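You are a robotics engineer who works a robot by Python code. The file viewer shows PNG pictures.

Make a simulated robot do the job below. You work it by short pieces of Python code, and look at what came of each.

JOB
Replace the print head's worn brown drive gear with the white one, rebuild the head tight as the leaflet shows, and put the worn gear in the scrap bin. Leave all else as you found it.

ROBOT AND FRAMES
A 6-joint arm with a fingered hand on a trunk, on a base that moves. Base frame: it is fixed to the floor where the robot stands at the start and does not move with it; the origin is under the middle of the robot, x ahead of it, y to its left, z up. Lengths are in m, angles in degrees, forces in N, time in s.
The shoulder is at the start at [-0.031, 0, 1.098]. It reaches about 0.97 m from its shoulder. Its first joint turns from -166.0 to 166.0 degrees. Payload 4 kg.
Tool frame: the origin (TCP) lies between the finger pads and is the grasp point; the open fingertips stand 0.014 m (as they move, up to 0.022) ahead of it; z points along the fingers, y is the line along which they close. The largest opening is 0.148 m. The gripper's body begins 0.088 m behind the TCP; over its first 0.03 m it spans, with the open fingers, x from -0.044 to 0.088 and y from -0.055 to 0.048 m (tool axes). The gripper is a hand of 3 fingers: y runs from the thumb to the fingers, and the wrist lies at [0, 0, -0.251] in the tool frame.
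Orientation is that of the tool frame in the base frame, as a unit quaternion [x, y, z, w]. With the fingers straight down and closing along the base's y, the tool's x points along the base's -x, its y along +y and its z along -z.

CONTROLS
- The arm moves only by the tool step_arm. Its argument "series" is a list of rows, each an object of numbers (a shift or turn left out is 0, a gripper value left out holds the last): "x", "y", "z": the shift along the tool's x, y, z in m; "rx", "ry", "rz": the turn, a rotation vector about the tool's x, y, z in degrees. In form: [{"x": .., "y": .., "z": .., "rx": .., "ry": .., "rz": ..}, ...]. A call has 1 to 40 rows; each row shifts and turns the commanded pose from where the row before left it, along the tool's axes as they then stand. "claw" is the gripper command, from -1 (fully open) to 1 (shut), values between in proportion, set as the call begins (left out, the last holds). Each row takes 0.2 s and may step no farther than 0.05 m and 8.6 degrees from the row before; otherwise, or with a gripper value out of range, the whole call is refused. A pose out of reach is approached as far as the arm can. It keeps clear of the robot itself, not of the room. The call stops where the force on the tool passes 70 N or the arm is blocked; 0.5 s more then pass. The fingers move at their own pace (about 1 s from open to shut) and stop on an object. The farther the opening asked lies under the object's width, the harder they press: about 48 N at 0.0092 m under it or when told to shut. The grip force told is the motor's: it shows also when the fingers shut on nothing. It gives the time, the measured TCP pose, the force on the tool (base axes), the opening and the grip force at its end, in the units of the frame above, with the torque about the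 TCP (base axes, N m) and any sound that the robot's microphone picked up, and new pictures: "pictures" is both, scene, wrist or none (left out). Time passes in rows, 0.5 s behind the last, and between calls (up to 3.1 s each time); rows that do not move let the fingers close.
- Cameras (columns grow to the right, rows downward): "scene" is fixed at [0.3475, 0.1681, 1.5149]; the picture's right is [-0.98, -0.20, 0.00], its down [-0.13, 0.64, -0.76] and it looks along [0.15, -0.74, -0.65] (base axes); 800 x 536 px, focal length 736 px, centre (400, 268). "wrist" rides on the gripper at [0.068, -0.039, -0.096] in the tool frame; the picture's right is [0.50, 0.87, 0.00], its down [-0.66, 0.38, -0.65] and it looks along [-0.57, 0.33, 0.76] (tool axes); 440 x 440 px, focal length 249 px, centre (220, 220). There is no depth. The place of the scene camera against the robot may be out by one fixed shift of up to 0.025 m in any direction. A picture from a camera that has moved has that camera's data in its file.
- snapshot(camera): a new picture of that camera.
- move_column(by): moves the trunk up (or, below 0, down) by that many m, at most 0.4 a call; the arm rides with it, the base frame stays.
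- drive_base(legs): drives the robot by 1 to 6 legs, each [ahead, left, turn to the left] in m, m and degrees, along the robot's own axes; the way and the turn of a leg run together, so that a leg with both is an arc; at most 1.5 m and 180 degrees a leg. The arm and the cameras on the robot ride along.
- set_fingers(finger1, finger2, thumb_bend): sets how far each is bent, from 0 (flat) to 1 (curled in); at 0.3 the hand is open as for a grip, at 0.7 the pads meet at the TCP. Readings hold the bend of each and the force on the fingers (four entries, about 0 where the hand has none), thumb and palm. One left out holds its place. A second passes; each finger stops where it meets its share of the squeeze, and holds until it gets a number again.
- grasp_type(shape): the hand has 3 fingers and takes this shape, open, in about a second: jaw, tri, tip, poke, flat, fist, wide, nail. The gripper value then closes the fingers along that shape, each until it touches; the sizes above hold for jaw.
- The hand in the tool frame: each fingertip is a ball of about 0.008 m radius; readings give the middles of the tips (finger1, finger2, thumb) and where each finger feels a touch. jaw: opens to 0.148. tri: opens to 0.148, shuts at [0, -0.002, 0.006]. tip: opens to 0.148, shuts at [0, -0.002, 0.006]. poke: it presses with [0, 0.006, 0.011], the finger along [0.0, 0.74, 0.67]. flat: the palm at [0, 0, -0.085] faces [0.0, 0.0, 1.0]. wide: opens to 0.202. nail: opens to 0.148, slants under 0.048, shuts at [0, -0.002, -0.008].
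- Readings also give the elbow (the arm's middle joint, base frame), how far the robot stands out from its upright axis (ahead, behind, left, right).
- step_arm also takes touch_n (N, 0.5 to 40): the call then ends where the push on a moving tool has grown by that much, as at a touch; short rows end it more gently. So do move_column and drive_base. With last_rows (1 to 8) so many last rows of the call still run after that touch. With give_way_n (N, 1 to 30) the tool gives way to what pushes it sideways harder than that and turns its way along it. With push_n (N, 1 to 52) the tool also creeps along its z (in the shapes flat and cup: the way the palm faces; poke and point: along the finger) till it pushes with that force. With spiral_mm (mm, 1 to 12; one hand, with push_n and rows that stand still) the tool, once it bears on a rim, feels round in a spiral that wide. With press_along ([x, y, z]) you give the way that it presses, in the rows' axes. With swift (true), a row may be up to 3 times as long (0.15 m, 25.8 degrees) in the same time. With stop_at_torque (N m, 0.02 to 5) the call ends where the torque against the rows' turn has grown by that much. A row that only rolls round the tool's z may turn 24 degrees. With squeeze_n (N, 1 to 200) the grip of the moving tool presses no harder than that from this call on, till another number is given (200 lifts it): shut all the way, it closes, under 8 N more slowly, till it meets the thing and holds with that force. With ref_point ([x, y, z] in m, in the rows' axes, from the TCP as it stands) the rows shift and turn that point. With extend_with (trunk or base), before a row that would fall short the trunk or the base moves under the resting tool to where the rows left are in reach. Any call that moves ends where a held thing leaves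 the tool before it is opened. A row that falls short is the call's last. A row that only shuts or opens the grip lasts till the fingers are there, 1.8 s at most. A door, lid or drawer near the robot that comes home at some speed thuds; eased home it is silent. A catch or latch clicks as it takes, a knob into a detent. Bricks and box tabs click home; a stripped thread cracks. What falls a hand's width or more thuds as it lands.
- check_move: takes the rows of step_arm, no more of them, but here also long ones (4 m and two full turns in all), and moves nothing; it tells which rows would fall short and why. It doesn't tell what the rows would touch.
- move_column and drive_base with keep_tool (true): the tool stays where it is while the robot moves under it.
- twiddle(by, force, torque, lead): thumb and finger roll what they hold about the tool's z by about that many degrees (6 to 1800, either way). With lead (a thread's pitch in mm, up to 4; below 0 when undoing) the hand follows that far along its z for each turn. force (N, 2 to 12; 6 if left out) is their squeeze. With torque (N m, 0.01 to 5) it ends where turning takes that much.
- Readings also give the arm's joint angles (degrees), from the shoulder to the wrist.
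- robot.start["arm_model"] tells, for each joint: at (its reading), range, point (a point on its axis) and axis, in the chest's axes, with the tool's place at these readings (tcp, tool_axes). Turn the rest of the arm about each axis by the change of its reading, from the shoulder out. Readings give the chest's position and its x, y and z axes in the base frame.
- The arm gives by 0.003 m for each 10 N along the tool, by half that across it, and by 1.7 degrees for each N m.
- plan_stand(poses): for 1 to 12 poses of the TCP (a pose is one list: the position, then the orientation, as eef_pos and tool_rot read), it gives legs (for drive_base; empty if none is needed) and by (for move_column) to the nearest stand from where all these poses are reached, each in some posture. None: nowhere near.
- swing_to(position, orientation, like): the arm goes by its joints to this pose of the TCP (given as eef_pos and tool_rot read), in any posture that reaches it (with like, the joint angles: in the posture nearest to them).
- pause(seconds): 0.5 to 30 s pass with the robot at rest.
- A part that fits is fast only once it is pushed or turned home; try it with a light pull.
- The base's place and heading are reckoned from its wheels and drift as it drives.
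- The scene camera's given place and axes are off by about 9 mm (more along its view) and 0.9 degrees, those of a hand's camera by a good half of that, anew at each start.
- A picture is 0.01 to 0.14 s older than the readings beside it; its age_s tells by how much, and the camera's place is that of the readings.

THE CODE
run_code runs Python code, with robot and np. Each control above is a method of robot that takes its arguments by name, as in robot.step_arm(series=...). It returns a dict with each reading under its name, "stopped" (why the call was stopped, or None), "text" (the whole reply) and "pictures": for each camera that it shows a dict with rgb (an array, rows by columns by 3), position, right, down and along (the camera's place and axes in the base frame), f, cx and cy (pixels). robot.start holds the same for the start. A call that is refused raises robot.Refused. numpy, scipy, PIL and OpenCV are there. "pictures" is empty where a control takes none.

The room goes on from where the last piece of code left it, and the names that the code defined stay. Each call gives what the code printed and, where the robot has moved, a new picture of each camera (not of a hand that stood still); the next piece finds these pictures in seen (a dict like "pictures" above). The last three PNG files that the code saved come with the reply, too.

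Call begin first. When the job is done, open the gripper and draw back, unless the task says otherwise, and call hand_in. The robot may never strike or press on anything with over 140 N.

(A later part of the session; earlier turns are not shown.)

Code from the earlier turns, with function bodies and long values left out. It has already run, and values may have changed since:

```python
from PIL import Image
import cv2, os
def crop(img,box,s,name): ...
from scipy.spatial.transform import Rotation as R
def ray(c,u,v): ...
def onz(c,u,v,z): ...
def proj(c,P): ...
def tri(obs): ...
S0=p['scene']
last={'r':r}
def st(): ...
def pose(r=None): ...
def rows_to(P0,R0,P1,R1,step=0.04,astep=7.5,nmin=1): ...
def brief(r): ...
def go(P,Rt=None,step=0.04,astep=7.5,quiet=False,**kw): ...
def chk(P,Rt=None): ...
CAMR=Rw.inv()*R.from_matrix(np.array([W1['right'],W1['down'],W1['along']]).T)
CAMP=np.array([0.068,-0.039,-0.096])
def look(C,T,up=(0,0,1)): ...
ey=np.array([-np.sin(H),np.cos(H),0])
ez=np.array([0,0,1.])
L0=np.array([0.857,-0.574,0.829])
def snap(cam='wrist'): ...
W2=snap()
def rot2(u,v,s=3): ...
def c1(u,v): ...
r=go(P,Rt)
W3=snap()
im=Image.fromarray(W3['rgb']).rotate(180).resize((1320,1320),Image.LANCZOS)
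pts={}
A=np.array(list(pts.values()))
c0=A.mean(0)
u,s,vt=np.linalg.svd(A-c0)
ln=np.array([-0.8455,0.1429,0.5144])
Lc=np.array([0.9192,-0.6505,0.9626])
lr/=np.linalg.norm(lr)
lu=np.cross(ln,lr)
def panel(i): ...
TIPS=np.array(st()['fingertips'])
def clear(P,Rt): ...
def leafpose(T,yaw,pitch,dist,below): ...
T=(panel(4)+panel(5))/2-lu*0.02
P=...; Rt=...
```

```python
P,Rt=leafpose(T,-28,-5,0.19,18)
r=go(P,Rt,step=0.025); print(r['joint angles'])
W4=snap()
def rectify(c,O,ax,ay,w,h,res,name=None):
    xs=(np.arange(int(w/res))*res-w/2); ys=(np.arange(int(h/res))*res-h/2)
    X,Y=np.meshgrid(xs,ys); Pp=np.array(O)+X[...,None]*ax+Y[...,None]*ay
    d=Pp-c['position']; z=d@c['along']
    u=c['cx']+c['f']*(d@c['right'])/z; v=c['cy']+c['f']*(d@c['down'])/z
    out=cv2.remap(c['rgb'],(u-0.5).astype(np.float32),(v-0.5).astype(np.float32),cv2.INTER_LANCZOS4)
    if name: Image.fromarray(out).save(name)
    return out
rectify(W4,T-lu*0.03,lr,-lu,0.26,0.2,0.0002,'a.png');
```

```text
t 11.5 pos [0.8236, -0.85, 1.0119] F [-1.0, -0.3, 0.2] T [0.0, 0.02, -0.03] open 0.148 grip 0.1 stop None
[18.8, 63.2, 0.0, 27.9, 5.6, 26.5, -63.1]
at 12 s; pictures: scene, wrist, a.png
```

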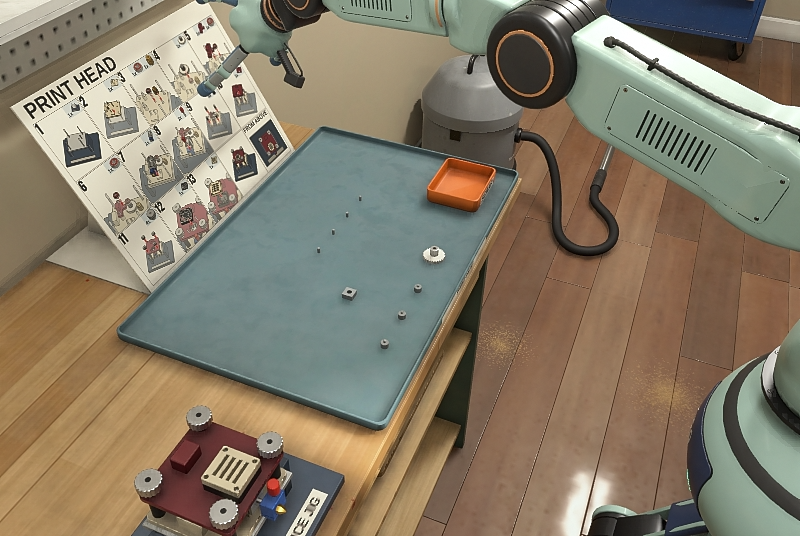

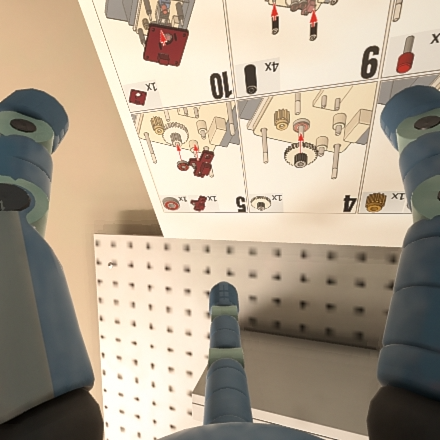

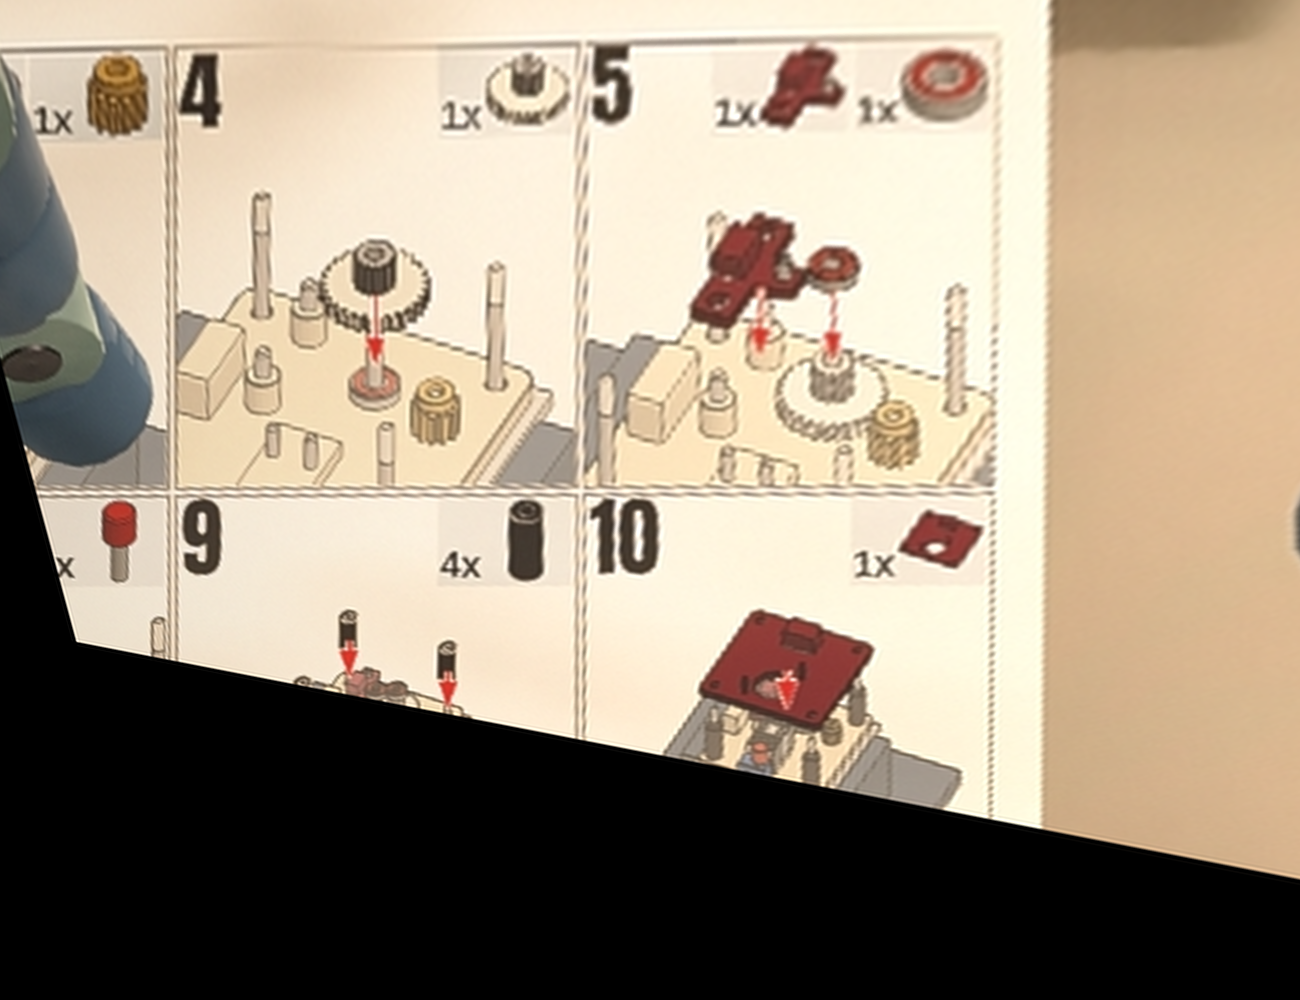

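```python
outs=[]
for i,(T,yaw) in enumerate([((panel(7)+panel(8))/2-lu*0.015,-15),((panel(6)+panel(7))/2-lu*0.015+lr*(-0.02),-10)]):
    P,Rt=leafpose(T,yaw,0,0.18,18); print(P,clear(P,Rt),(P+Rt.apply(CAMP)))
    if i==0: go(pose()[0]+ln*0.04,step=0.025)
    r=go(P,Rt,step=0.025); print(r['joint angles'])
    c=snap(); outs.append(c)
    rectify(c,T-lu*0.0,lr,-lu,0.24,0.16,0.00018,'ab'[i]+'.png');
```

```text
[ 0.8194 -0.6954  0.9431] [0.0633 0.0491 0.0749] [ 0.6998 -0.6633  0.9465]
t 12.4 pos [0.7916, -0.8448, 1.0323] F [0.3, 0.4, 0.4] T [-0.02, 0.02, 0.04] open 0.148 grip 0.0 stop None
t 14.4 pos [0.8176, -0.6956, 0.9428] F [-0.3, -0.1, 0.1] T [-0.01, 0.01, 0.02] open 0.148 grip 0.0 stop None
[10.6, 51.3, 0.0, 60.6, 27.1, 11.7, -89.1]
[ 0.8357 -0.5979  0.9431] [0.0689 0.049  0.0698] [ 0.7137 -0.5763  0.9465]
t 15.7 pos [0.836, -0.5998, 0.9417] F [0.0, 0.0, -0.7] T [0.03, 0.0, 0.0] open 0.148 grip 0.0 stop None
[3.4, 49.4, 0.0, 64.6, 23.2, 8.3, -85.0]
at 16 s; pictures: scene, wrist, a.png, b.png
```

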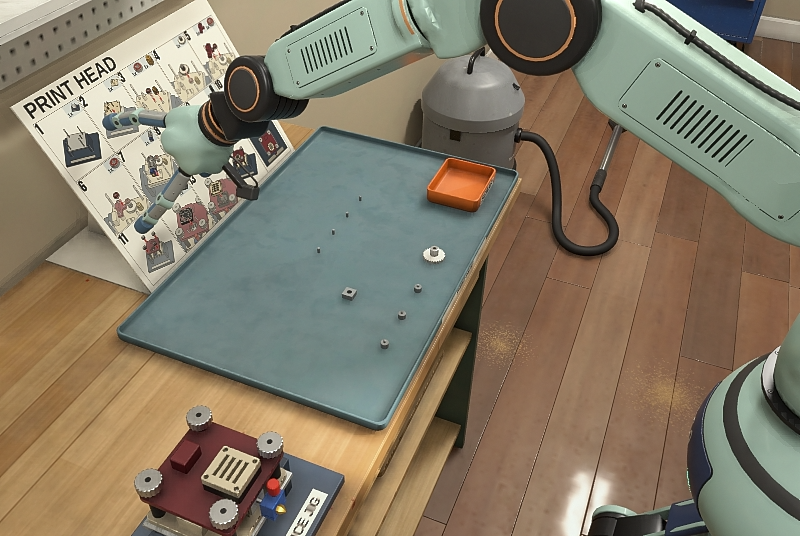

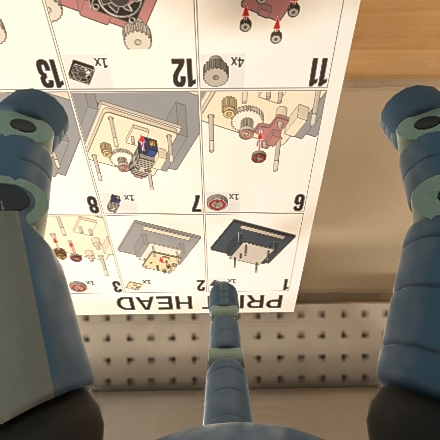

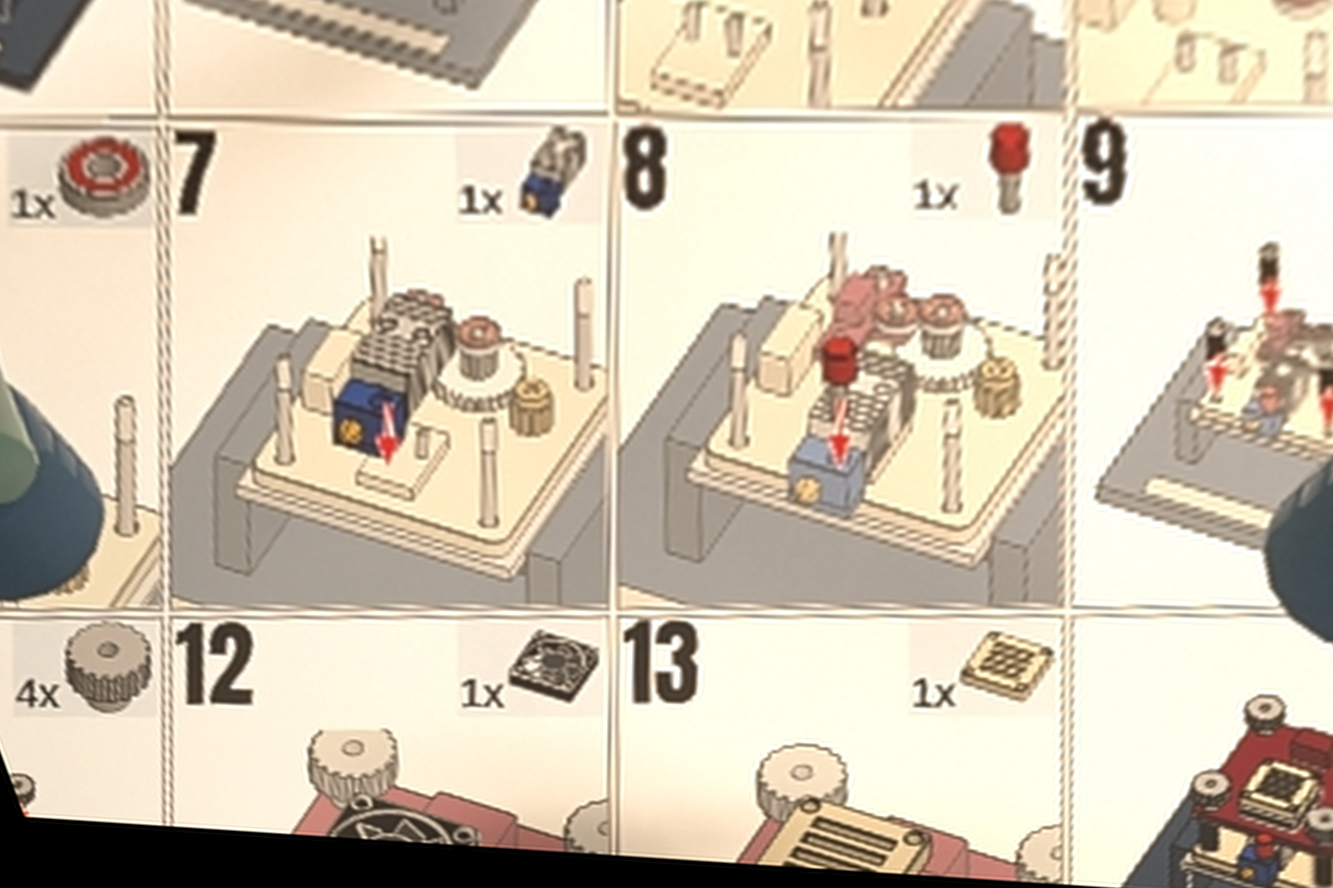

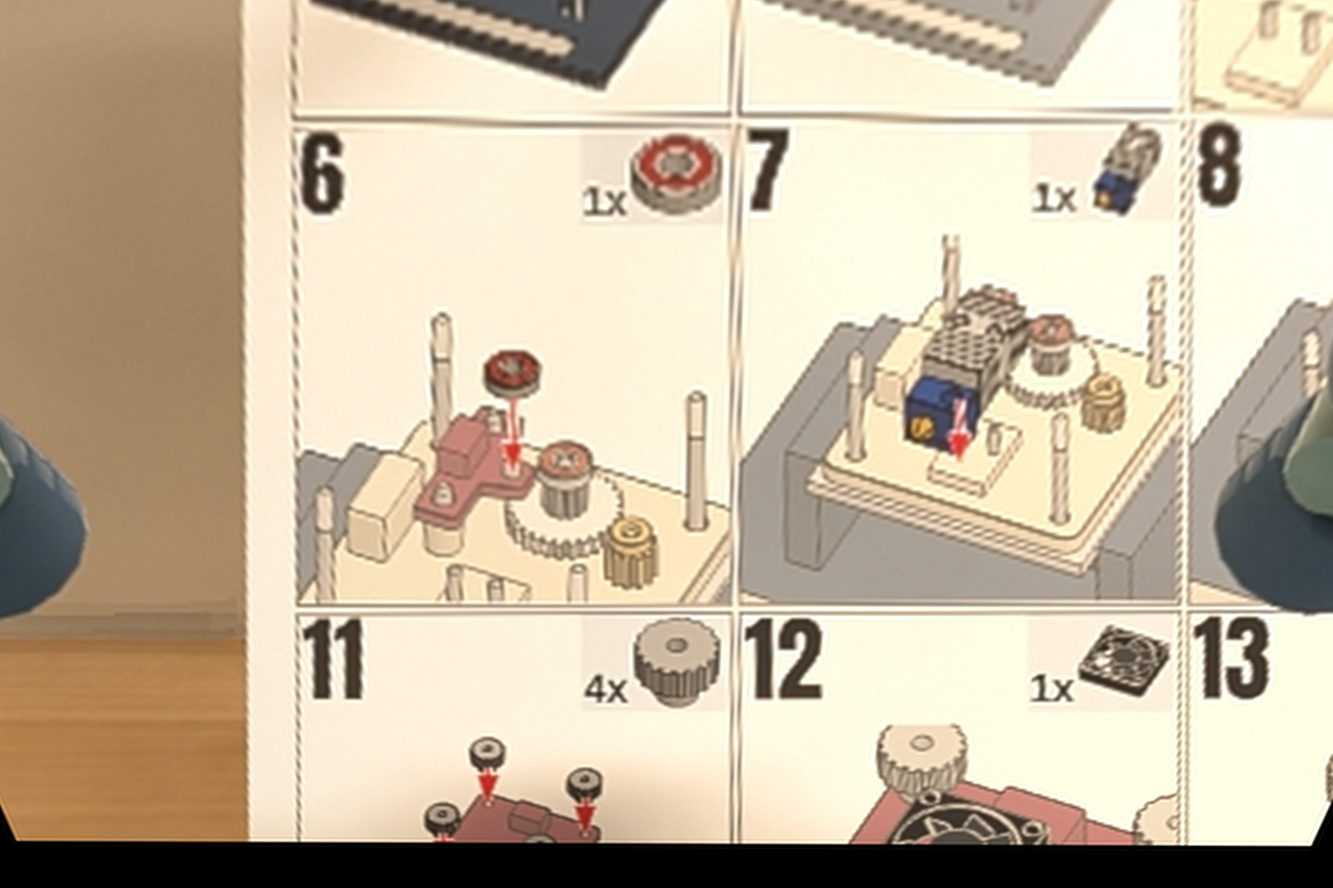

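```python
def down(yaw=0):
    return R.from_euler('z',yaw,degrees=True)*R.from_quat([0,1,0,0])
go(pose()[0]+ln*0.08,step=0.025)
r=go([0.56,-0.62,0.93],down(-10.8),step=0.03); print(r['joint angles'])
M1=snap()
Image.fromarray(M1['rgb']).resize((1320,1320),Image.LANCZOS).save('a.png')
```

```text
t 16.9 pos [0.7705, -0.5869, 0.9834] F [-0.4, -0.1, -0.4] T [0.01, -0.05, -0.03] open 0.148 grip 0.0 stop None
t 19.0 pos [0.5593, -0.6186, 0.9304] F [-0.2, 0.4, 0.1] T [0.01, -0.01, 0.02] open 0.148 grip 0.0 stop None
[11.0, 32.8, 0.0, 84.1, 2.3, 54.4, -101.7]
at 19 s; pictures: scene, wrist, a.png
```

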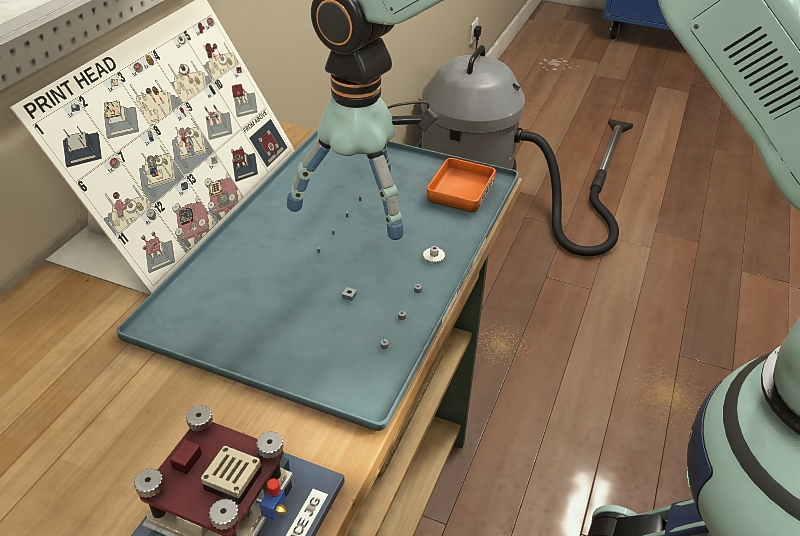

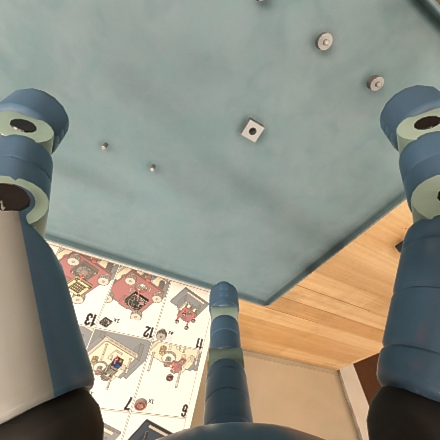

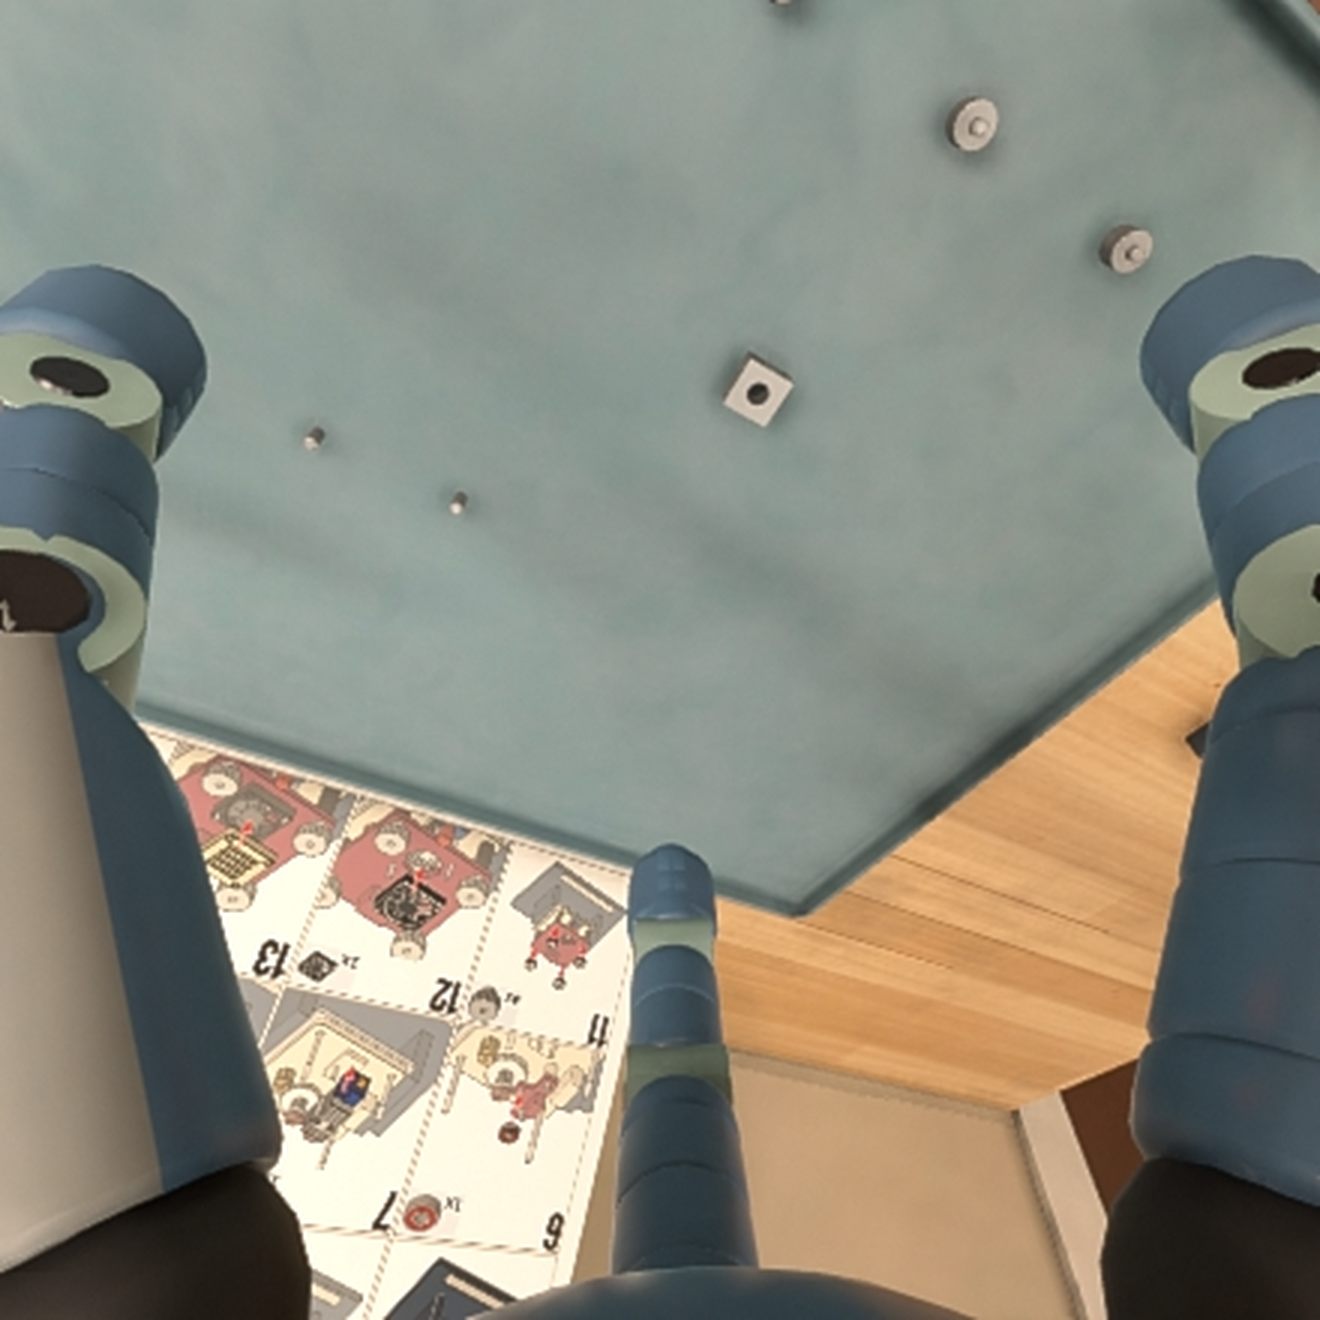

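```python
s=robot.snapshot(camera='wrist'); print(s.keys()); print(s['text'])
for k in range(3):
    r=robot.pause(seconds=0.5); last['r']=r
    c=snap(); Pw,Rw=pose()
    print(r['eef_pos'],r['tool_rot'],r['joint angles'],c['position'],Rw.inv().apply(c['position']-Pw),Rw.inv().apply(c['along']))
print(r['text'])
```

```text
dict_keys(['stopped', 'text', 'taken', 'pictures'])
taken
[0.5598, -0.6183, 0.9304] [0.095, 0.995, 0.002, -0.001] [11.0, 32.9, 0.0, 84.0, 2.3, 54.5, -101.6] [ 0.4866 -0.644   1.0267] [ 0.0672 -0.0387 -0.0963] [-0.5651  0.329   0.7566]
[0.5597, -0.6189, 0.9305] [0.095, 0.995, 0.002, -0.001] [11.0, 32.9, 0.0, 84.0, 2.3, 54.5, -101.6] [ 0.4866 -0.644   1.0267] [ 0.0673 -0.0381 -0.0962] [-0.5654  0.329   0.7563]
[0.5597, -0.6189, 0.9305] [0.095, 0.995, 0.002, -0.001] [11.0, 32.9, 0.0, 84.0, 2.3, 54.5, -101.6] [ 0.4866 -0.644   1.0267] [ 0.0673 -0.0381 -0.0962] [-0.5655  0.329   0.7563]
time: 20.5
eef_pos: [0.5597, -0.6189, 0.9305]
tool_rot: [0.095, 0.995, 0.002, -0.001]
ft_force: [0.5, -0.2, 0.7]
mean force: [-0.13, -0.49, -0.03]
wrist_torque: [0.04, 0.02, -0.02]
opening: 0.148
grasp_force: 0.0
shape: jaw
bend: [0.3, 0.3, 0.3]
finger forces: [0.0, 0.0, 0.1, 0.0, 0.1, 0.0]
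fingertips: [[0.071, 0.0413, 0.0059], [-0.0711, 0.0409, 0.0051], [-0.0001, -0.0822, 0.0057]]
joint angles: [11.0, 32.9, 0.0, 84.0, 2.3, 54.5, -101.6]
elbow: [0.2797, -0.5055, 1.353]
trunk travel left (down, up): [-0.249, 0.068]
robot x, y, heading: [0.052, -0.4226, -10.5]
stands out: [0.622, 0.293, 0.362, 0.26]
chest position: [-0.0109, -0.4075, 1.1023]
chest axes: [[0.972, -0.1765, -0.1549], [0.1786, 0.9839, 0.0], [0.1524, -0.0277, 0.9879]]
at 21 s; pictures: scene, wrist
```

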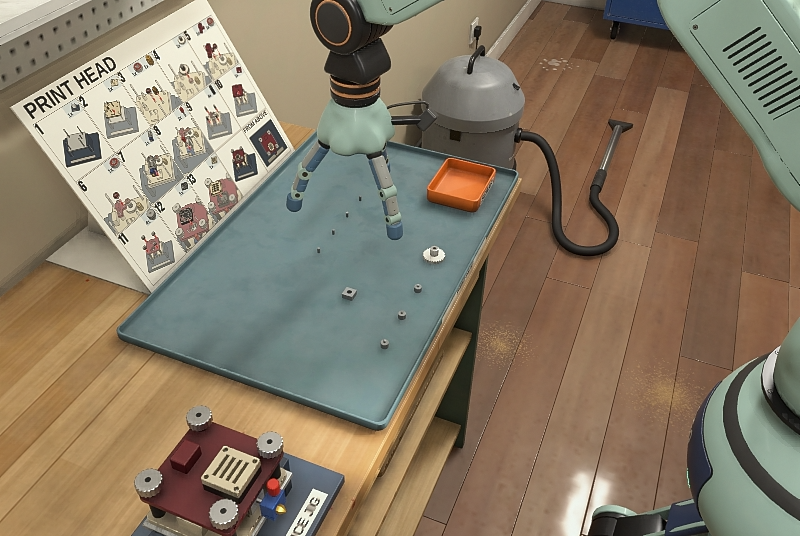

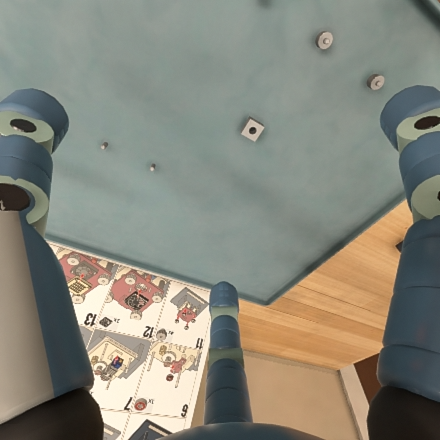

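```python
import pickle
def shot(settle=0.5):
    r=robot.pause(seconds=settle); last['r']=r
    c=snap(); c=dict(c); c['eef']=np.array(r['eef_pos']); c['q']=np.array(r['tool_rot']); c['J']=r['joint angles']; c['tips']=np.array(r['fingertips']); c['t']=r['time']
    return c
cal=[]
ctr=np.array([0.545,-0.635,0.78])
for yaw,z,off in [(-10,0.87,0.02),(35,0.87,0.02),(-55,0.87,0.03),(-100,0.87,0.02),(-145,0.87,0.02),(-190,0.87,0.0)]:
    az=np.radians(yaw+30); P=ctr-off*np.array([np.cos(az),np.sin(az),0]); P[2]=z
    r=go(P,down(yaw),quiet=True); c=shot(); cal.append(c); print(yaw,c['eef'],c['J'],r['stopped'])
def sheet(cs,name,cols=3,s=1):
    ims=[c['rgb'] if isinstance(c,dict) else c for c in cs]
    while len(ims)%cols: ims.append(np.zeros_like(ims[0]))
    im=np.vstack([np.hstack(ims[i:i+cols]) for i in range(0,len(ims),cols)])
    Image.fromarray(im).resize((int(im.shape[1]*s),int(im.shape[0]*s)),Image.LANCZOS).save(name)
sheet(cal,'a.png')
```

```text
-10 [ 0.5261 -0.6452  0.8695] [14.4, 35.3, 0.0, 91.4, 3.0, 44.5, -106.7] None
35 [ 0.5364 -0.6519  0.8701] [14.8, 36.9, 0.0, 88.1, 3.1, 46.3, -152.1] None
-55 [ 0.5174 -0.6229  0.8707] [12.8, 33.4, 0.0, 95.2, 3.0, 42.6, -60.0] None
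-100 [ 0.5383 -0.6149  0.8686] [11.2, 35.7, 0.0, 90.8, 2.3, 45.1, -13.0] None
-145 [ 0.5543 -0.6165  0.8708] [10.7, 37.1, 0.0, 87.5, 2.1, 46.5, 32.6] None
-190 [ 0.5442 -0.6364  0.8708] [13.1, 37.1, 0.0, 87.7, 3.0, 46.6, 74.7] None
at 34 s; pictures: scene, wrist, a.png
```

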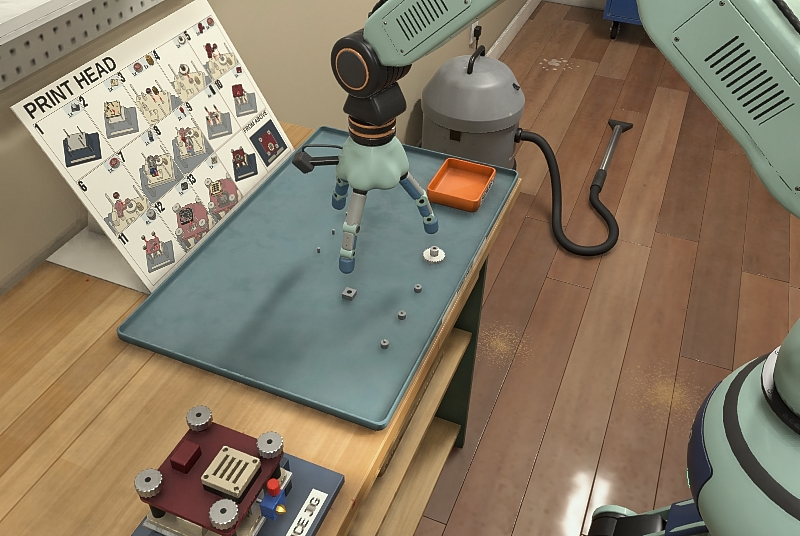

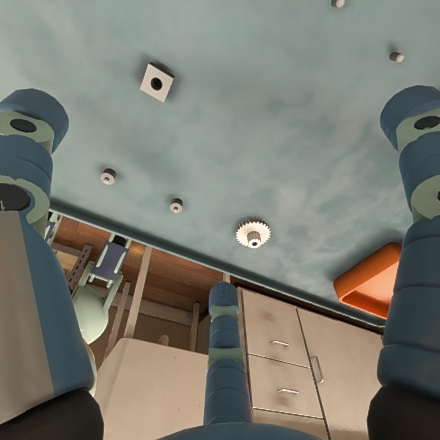

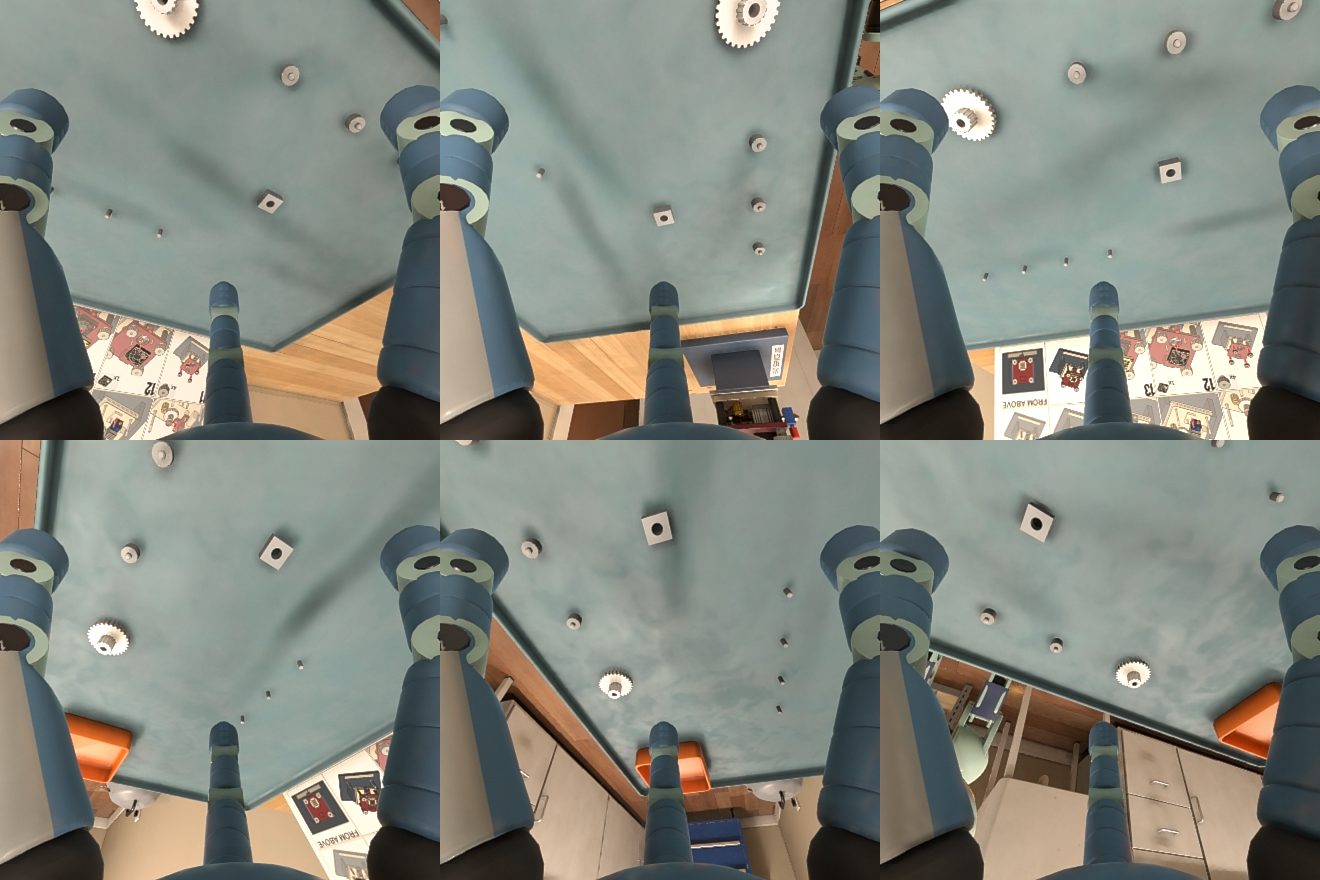

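```python
def tilt(yaw,t,s=0):
    # t>0: camera looks more steeply down; s: roll about the view azimuth
    az=np.radians(yaw+30); a=np.array([np.cos(az),np.sin(az),0]); l=np.array([-np.sin(az),np.cos(az),0])
    return R.from_rotvec(a*np.radians(s))*R.from_rotvec(l*np.radians(t))*down(yaw)
def aim(T,Rt,d):
    # TCP pose so that the camera axis hits T at distance d from the camera
    al=(Rt*CAMR).apply([0,0,1]); C=np.array(T)-al*d; return C-Rt.apply(CAMP)
T=np.array([0.54,-0.63,0.785])
for yaw,t,s,d in [(-190,25,0,0.27),(-120,25,0,0.26),(-120,0,22,0.30),(-120,0,-22,0.30),(-50,-18,0,0.33),(-20,20,0,0.27)]:
    Rt=tilt(yaw,t,s); P=aim(T,Rt,d)
    zmin=(P+Rt.apply(TIPS))[:,2].min()
    if zmin<0.83: print('low',zmin); continue
    r=go(P,Rt,quiet=True); c=shot(); cal.append(c); print(yaw,zmin,c['eef'],c['J'],r['stopped'],'short' in r['text'])
sheet(cal[6:],'a.png')
```

```text
-190 0.8853779777982308 [ 0.5804 -0.6158  0.9234] [17.4, 28.2, 0.0, 99.6, 40.5, 32.6, 40.3] None False
-120 0.8757557690057726 [ 0.5406 -0.5869  0.9166] [18.6, 38.3, 0.0, 81.4, 27.1, 67.4, -13.2] None False
-120 0.8746848753212372 [ 0.4906 -0.5138  0.9065] [4.8, 15.7, 0.0, 126.2, 37.9, 10.0, -21.4] None False
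-120 0.8742866828524182 [ 0.5889 -0.5123  0.9057] [-1.7, 50.8, 0.0, 55.8, -3.3, 86.0, 22.5] None False
-50 0.8706445499395238 [ 0.3811 -0.5668  0.8905] [12.9, 10.7, 0.0, 139.1, 18.5, 5.1, -78.7] None True
-20 0.8875362771116325 [ 0.4855 -0.6396  0.921 ] [11.1, 36.2, 0.0, 82.3, -9.1, 70.1, -87.1] None False
at 48 s; pictures: scene, wrist, a.png
```

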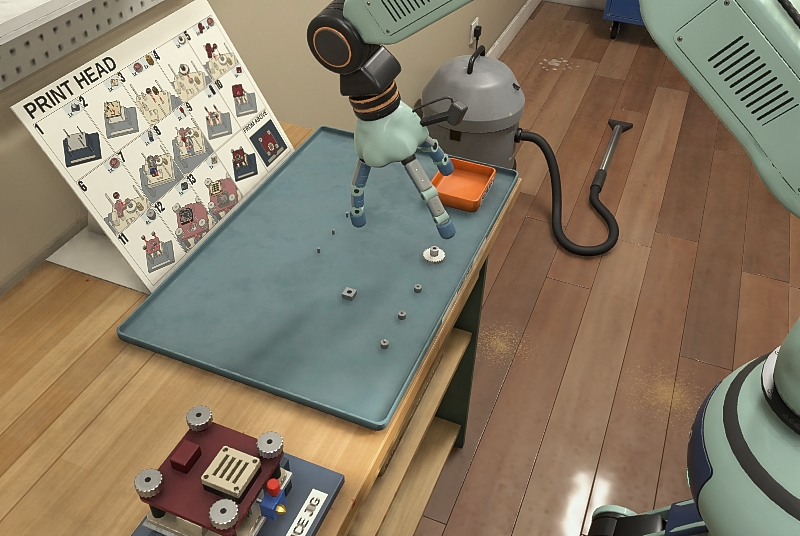

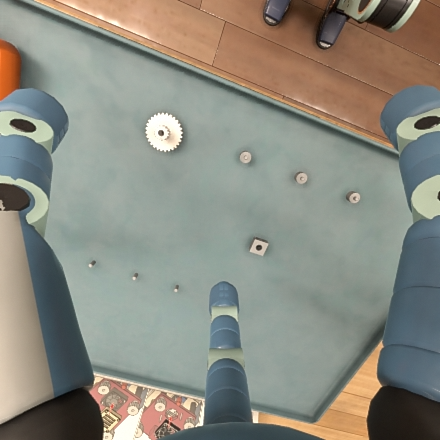

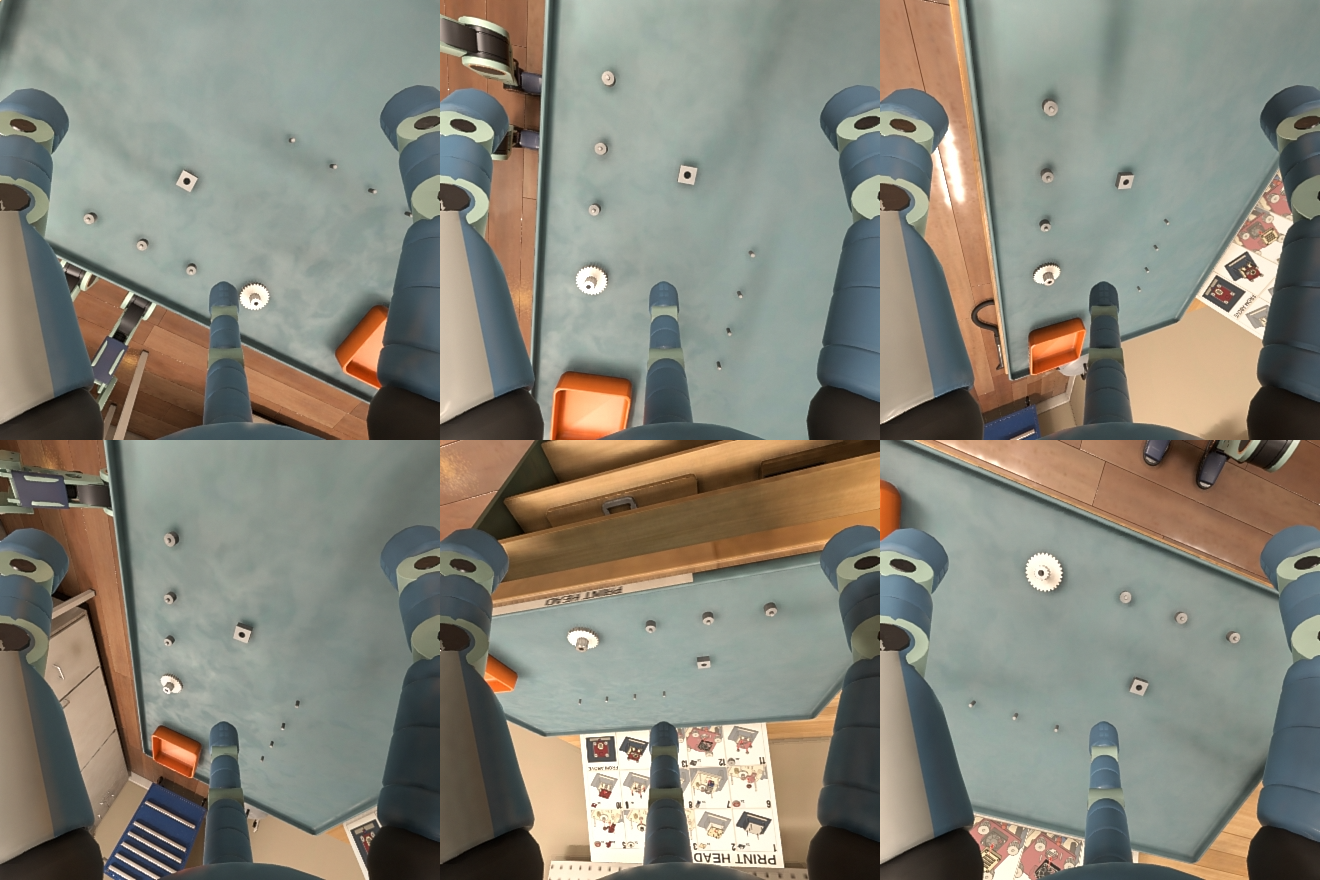

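```python
from scipy.optimize import least_squares
obs0={0:dict(sq=(270,202),s1=(290,75),s2=(356,124),p1=(160,234),p2=(108,214)),
1:dict(sq=(224,217),s1=(319,144),s2=(319,206),s3=(319,249),gear=(313,10),p1=(100,175)),
2:dict(sq=(290,172),s1=(197,74),s2=(296,43),s3=(408,6),gear=(81,123),p1=(230,255),p2=(186,263),p3=(144,271),p4=(105,278)),
3:dict(sq=(276,113),s1=(129,114),s2=(162,15),gear=(105,206),p1=(300,226),p2=(268,256),p3=(242,281)),
4:dict(sq=(217,89),s1=(133,182),s2=(90,109),gear=(174,250),p1=(350,153),p2=(345,204),p3=(342,241),p4=(339,270)),
5:dict(sq=(156,84),s1=(176,207),s2=(107,178),gear=(254,243),p2=(399,57)),
6:dict(sq=(187,181),s3=(89,218),s2=(142,245),s1=(191,270),gear=(256,302),p1=(293,140),p2=(334,167),p3=(374,191)),
7:dict(sq=(248,175),s3=(168,78),s2=(161,149),s1=(154,210),gear=(149,285),p1=(312,255),p2=(301,295),p3=(290,332),p4=(280,367)),
11:dict(sq=(259,247),s1=(246,158),s2=(302,179),s3=(354,198),gear=(161,133),p1=(177,289),p2=(135,277),p3=(91,265))}
# nominal mount, taken from the readings
Ms=[(R.from_quat(c['q']).inv()*R.from_matrix(np.array([c['right'],c['down'],c['along']]).T)) for c in cal]
CAMR=R.concatenate(Ms).mean(); CAMPs=np.array([R.from_quat(c['q']).inv().apply(c['position']-c['eef']) for c in cal]); CAMP=CAMPs.mean(0)
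print(CAMP,CAMPs.std(0),[round(np.degrees((m*CAMR.inv()).magnitude()),2) for m in Ms])
def camRP(c):
    return R.from_matrix(np.array([c['right'],c['down'],c['along']]).T),np.array(c['position'])
def prj(c,P,K):
    Rc,C=camRP(c); d=Rc.inv().apply(np.array(P)-C)-K[:3]; d=R.from_rotvec(K[3:6]).inv().apply(d)
    x=d[...,:2]/d[...,2:3]; r2=(x**2).sum(-1,keepdims=True)
    return 220+c['f']*(1+K[6])*x*(1+K[7]*r2)
def BA(obs,cams,L0,K0,free=8,verbose=True):
    names=sorted({n for o in obs.values() for n in o})
    def f(x):
        K=np.array(K0,float).copy();K[:free]=x[:free]; L=x[8:].reshape(-1,3); res=[]
        for i,o in obs.items():
            ns=list(o); res.append((prj(cams[i],L[[names.index(n) for n in ns]],K)-np.array([o[n] for n in ns])).ravel())
        res.append((x[:8]-K0)*[10,10,10,5,5,5,5,5])
        return np.concatenate(res)
    x0=np.r_[K0,np.concatenate([L0[n] for n in names])]
    s=least_squares(f,x0,loss='soft_l1',f_scale=0.7,x_scale=1e-3)
    K=np.array(K0,float).copy();K[:free]=s.x[:free];L=dict(zip(names,s.x[8:].reshape(-1,3)))
    if verbose:
        print('K',K,'rms',np.sqrt(np.mean(s.fun**2)))
        for n in names: print(n,L[n])
    return K,L,s
names=sorted({n for o in obs0.values() for n in o})
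L={n:tri([(cal[i],*o[n]) for i,o in obs0.items() if n in o])[0] for n in names}
K,L,s=BA(obs0,cal,L,np.zeros(8))
```

```text
[ 0.0676 -0.039  -0.0959] [0.0007 0.0009 0.0006] [np.float64(0.14), np.float64(0.05), np.float64(0.14), np.float64(0.14), np.float64(0.11), np.float64(0.2), np.float64(0.17), np.float64(0.13), np.float64(0.19), np.float64(0.19), np.float64(0.12), np.float64(0.19)]
K [-0.0021  0.0001  0.0035 -0.0059 -0.0002  0.0143  0.0051  0.0011] rms 0.6573980871957305
gear [ 0.463  -0.6975  0.7976]
p1 [ 0.6359 -0.6683  0.7889]
p2 [ 0.6271 -0.7177  0.7881]
p3 [ 0.6182 -0.7674  0.7879]
p4 [ 0.6086 -0.8153  0.788 ]
s1 [ 0.473  -0.6178  0.7887]
s2 [ 0.4843 -0.559   0.7888]
s3 [ 0.4949 -0.4997  0.7871]
sq [ 0.5655 -0.5844  0.789 ]
at 48 s; pictures: none, as the robot has not moved
```

```python
TOOL_P=CAMP.copy()
def fuse(c):
    # average of the two readings (tool pose and camera pose)
    if 'fused' in c: return c
    Rc,C=camRP(c); Rt=R.from_quat(c['q']); Rc2=Rt*CAMR
    Rm=R.concatenate([Rc,Rc2]).mean(); Rtm=Rm*CAMR.inv()
    Pm=((C-Rtm.apply(CAMP))+c['eef'])/2
    c=dict(c); M=Rm.as_matrix(); c.update(right=M[:,0],down=M[:,1],along=M[:,2],position=Pm+Rtm.apply(CAMP),P=Pm,R=Rtm,fused=True)
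    return c
cal=[fuse(c) for c in cal]
def patch(c,O,w,res,K_=None,ax=None,ay=None,h=None):
    K_=K if K_ is None else K_
    ax=np.array([0,-1.,0]) if ax is None else ax; ay=np.array([-1.,0,0]) if ay is None else ay
    h=w if h is None else h
    n=int(round(w/res)); m=int(round(h/res)); xs=(np.arange(n)-(n-1)/2)*res; ys=(np.arange(m)-(m-1)/2)*res
    X,Y=np.meshgrid(xs,ys); Pp=np.array(O)+X[...,None]*ax+Y[...,None]*ay
    uv=prj(c,Pp.reshape(-1,3),K_).reshape(m,n,2)-0.5
    return cv2.remap(c['rgb'],uv[...,0].astype(np.float32),uv[...,1].astype(np.float32),cv2.INTER_CUBIC)
def cross(im,col=(0,255,0),g=4):
    im=im.copy();h,w=im.shape[:2]; im[h//2,:w//2-g:2]=col; im[h//2,w//2+g::2]=col; im[:h//2-g:2,w//2]=col; im[h//2+g::2,w//2]=col; return im
rows=[np.hstack([cross(patch(c,L[n],0.024,0.024/110)) for c in cal]) for n in names]
Image.fromarray(np.vstack(rows)).save('a.png'); print(names)
```

```text
['gear', 'p1', 'p2', 'p3', 'p4', 's1', 's2', 's3', 'sq']
at 48 s; pictures: a.png
```

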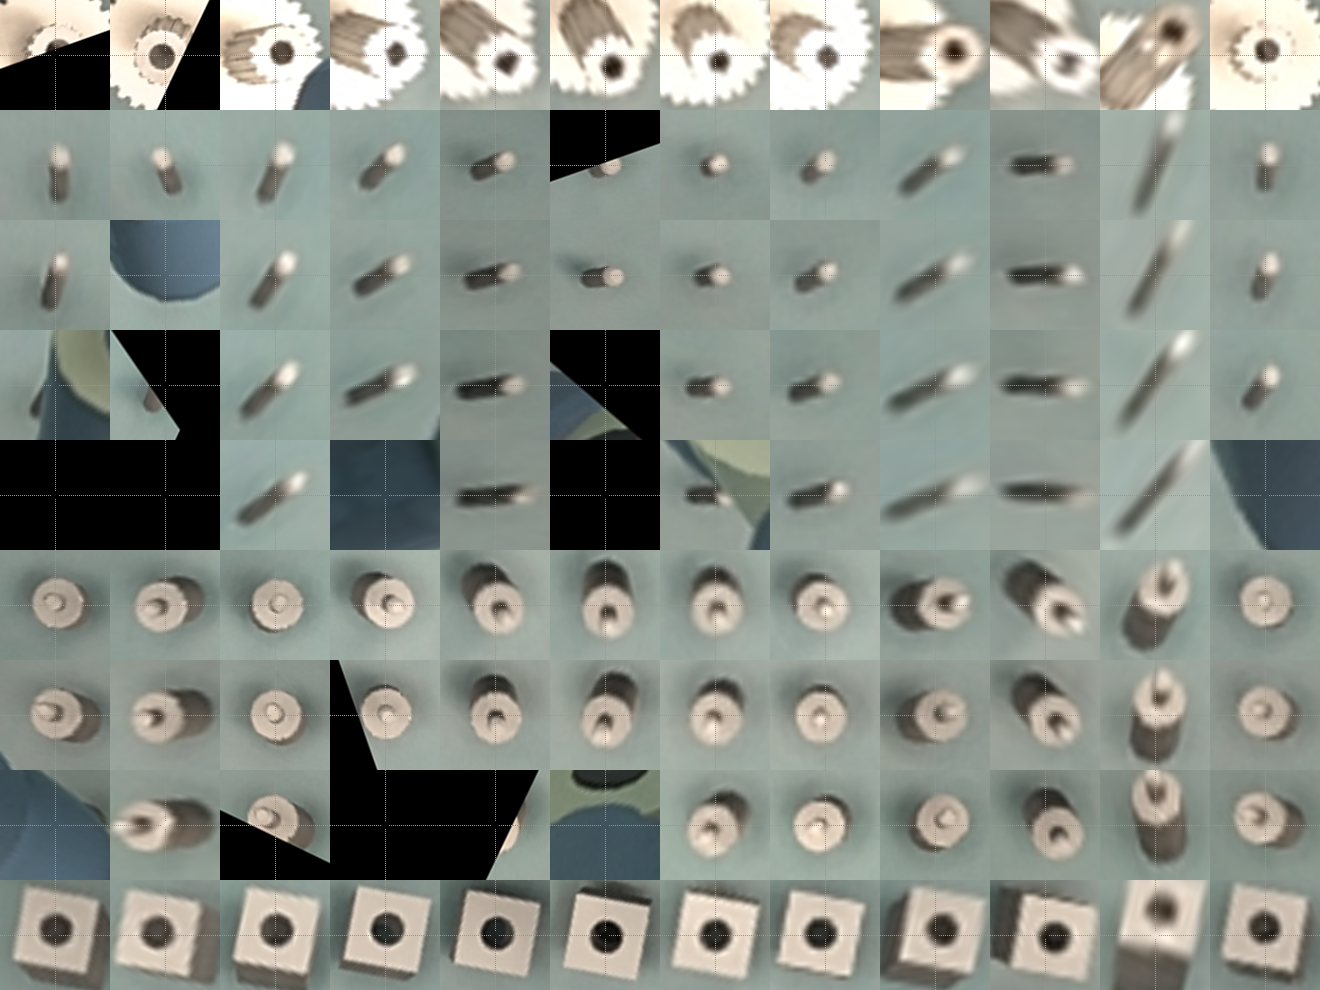

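```python
def discfit(c,O,rad,sign,search=0.004,mode='gray',K_=None,ring=1.5):
    res=rad/15; w=2*(search+rad*ring)+4*res
    im=patch(c,O,w,res,K_).astype(np.float32)
    if (im.sum(-1)==0).mean()>0.02: return None
    g=im.mean(-1) if mode=='gray' else (im[...,0] if mode=='red' else im[...,0]-im[...,1])
    n=int(15*ring)+1; X,Y=np.meshgrid(np.arange(-n,n+1),np.arange(-n,n+1)); rr=np.hypot(X,Y)
    a=np.clip(15.5-rr,0,1)*np.clip(rr-15*(2-ring)+0.5,0,1); b=np.clip(15*ring+.5-rr,0,1)*np.clip(rr-14.5,0,1); k=(a/a.sum()-b/b.sum())*sign
    sc=cv2.matchTemplate(g,k.astype(np.float32),cv2.TM_CCORR)
    j,i=np.unravel_index(sc.argmax(),sc.shape)
    if i in(0,sc.shape[1]-1) or j in (0,sc.shape[0]-1): return None
    di=0.5*(sc[j,i-1]-sc[j,i+1])/(sc[j,i-1]-2*sc[j,i]+sc[j,i+1]); dj=0.5*(sc[j-1,i]-sc[j+1,i])/(sc[j-1,i]-2*sc[j,i]+sc[j+1,i])
    x=(i+di-(sc.shape[1]-1)/2)*res; y=(j+dj-(sc.shape[0]-1)/2)*res
    Pp=np.array(O)+x*np.array([0,-1.,0])+y*np.array([-1.,0,0])
    return prj(c,Pp,K if K_ is None else K_),Pp,sc.max()
spec=dict(gear=(0.0027,-1),sq=(0.0037,-1),s1=(0.0055,1),s2=(0.0055,1),s3=(0.0055,1),p1=(0.002,1),p2=(0.002,1),p3=(0.002,1),p4=(0.002,1))
good={'gear':[1,2,3,4,5,6,7,8,9,11],'p1':[0,1,2,3,4,6,7,8,9,11],'p2':[0,2,3,4,5,6,7,8,9,11],'p3':[2,3,4,6,7,8,11],'p4':[2,7],'s1':[0,1,2,3,4,5,6,7,8,9,11],'s2':[0,1,2,3,4,5,6,7,8,9,11],'s3':[1,6,7,8,9,11],'sq':list(range(12))}
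def BA2(obs,cams,L0,K0,sp=0.0004,sr=np.radians(0.07),kw=[10,10,10,5,5,5,50,50],extra=None,verbose=True):
    names=sorted({n for o in obs.values() for n in o}); ids=list(obs); nl=len(names)*3
    pre={i:(camRP(cams[i])[0].as_matrix(),np.array(cams[i]['position']),[names.index(n) for n in obs[i]],np.array(list(obs[i].values()))) for i in ids}
    def f(x):
        K=x[:8]; L=x[8:8+nl].reshape(-1,3); D=x[8+nl:].reshape(-1,6); res=[]; RK=R.from_rotvec(K[3:6]).as_matrix()
        RD=R.from_rotvec(D[:,3:]).as_matrix()
        for k,i in enumerate(ids):
            Rc,C,ii,uv=pre[i]
            d=((L[ii]-C-D[k,:3])@Rc@RD[k]-K[:3])@RK
            xx=d[:,:2]/d[:,2:3]; r2=(xx**2).sum(-1,keepdims=True)
            res.append(((220+248.9*(1+K[6])*xx*(1+K[7]*r2)-uv)/0.25).ravel())
        res.append((K-K0)*kw); res.append((D[:,:3]/sp).ravel()); res.append((D[:,3:]/sr).ravel())
        if extra: res.append(extra(K))
        return np.concatenate(res)
    x0=np.r_[K0,np.concatenate([L0[n] for n in names]),np.zeros(6*len(ids))]
    s=least_squares(f,x0,loss='soft_l1',f_scale=1.5,x_scale=1e-3)
    K=s.x[:8];L=dict(zip(names,s.x[8:8+nl].reshape(-1,3)));D=s.x[8+nl:].reshape(-1,6)
    if verbose:
        cov=np.linalg.inv(s.jac.T@s.jac)
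        no=sum(2*len(o) for o in obs.values())
        print('K',K,'\nsd',np.sqrt(np.diag(cov))[:8],'rms px',0.25*np.sqrt(np.mean(s.fun[:no]**2)),'D rms',D[:,:3].std(),np.degrees(D[:,3:].std()))
        for n in names: print(n,L[n])
    return K,L,dict(zip(ids,D))
for it in range(2):
    obs={}
    for n in names:
        for i in good[n]:
            o=discfit(cal[i],L[n],*spec[n],search=0.007 if it==0 else 0.004,mode='red')
            if o: obs.setdefault(i,{})[n]=o[0]
    K,L,D=BA2(obs,cal,L,np.zeros(8))
```

```text
K [-0.0022  0.0016  0.0033 -0.0015  0.0006  0.0116 -0.      0.0003] 
sd [0.0004 0.0005 0.0011 0.0013 0.0016 0.0024 0.0041 0.005 ] rms px 0.07740964610863034 D rms 0.0002112680623258364 0.03150614695704961
gear [ 0.4635 -0.6977  0.8015]
p1 [ 0.6362 -0.6687  0.7918]
p2 [ 0.6271 -0.7178  0.792 ]
p3 [ 0.6182 -0.7673  0.7916]
p4 [ 0.6091 -0.8162  0.7921]
s1 [ 0.473  -0.6182  0.7914]
s2 [ 0.4839 -0.5593  0.7914]
s3 [ 0.4947 -0.5004  0.7914]
sq [ 0.5656 -0.5845  0.7916]
K [-0.0022  0.0016  0.0033 -0.0014  0.0006  0.0116 -0.0001  0.0006] 
sd [0.0004 0.0005 0.0011 0.0013 0.0016 0.0024 0.0041 0.005 ] rms px 0.07683939561209592 D rms 0.00021194499602803743 0.03131175526771979
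gear [ 0.4635 -0.6978  0.8015]
p1 [ 0.6362 -0.6687  0.7918]
p2 [ 0.6272 -0.7178  0.792 ]
p3 [ 0.6182 -0.7673  0.7916]
p4 [ 0.6091 -0.8162  0.7921]
s1 [ 0.473  -0.6182  0.7914]
s2 [ 0.4839 -0.5593  0.7914]
s3 [ 0.4947 -0.5004  0.7914]
sq [ 0.5656 -0.5845  0.7916]
at 48 s; pictures: none, as the robot has not moved
```

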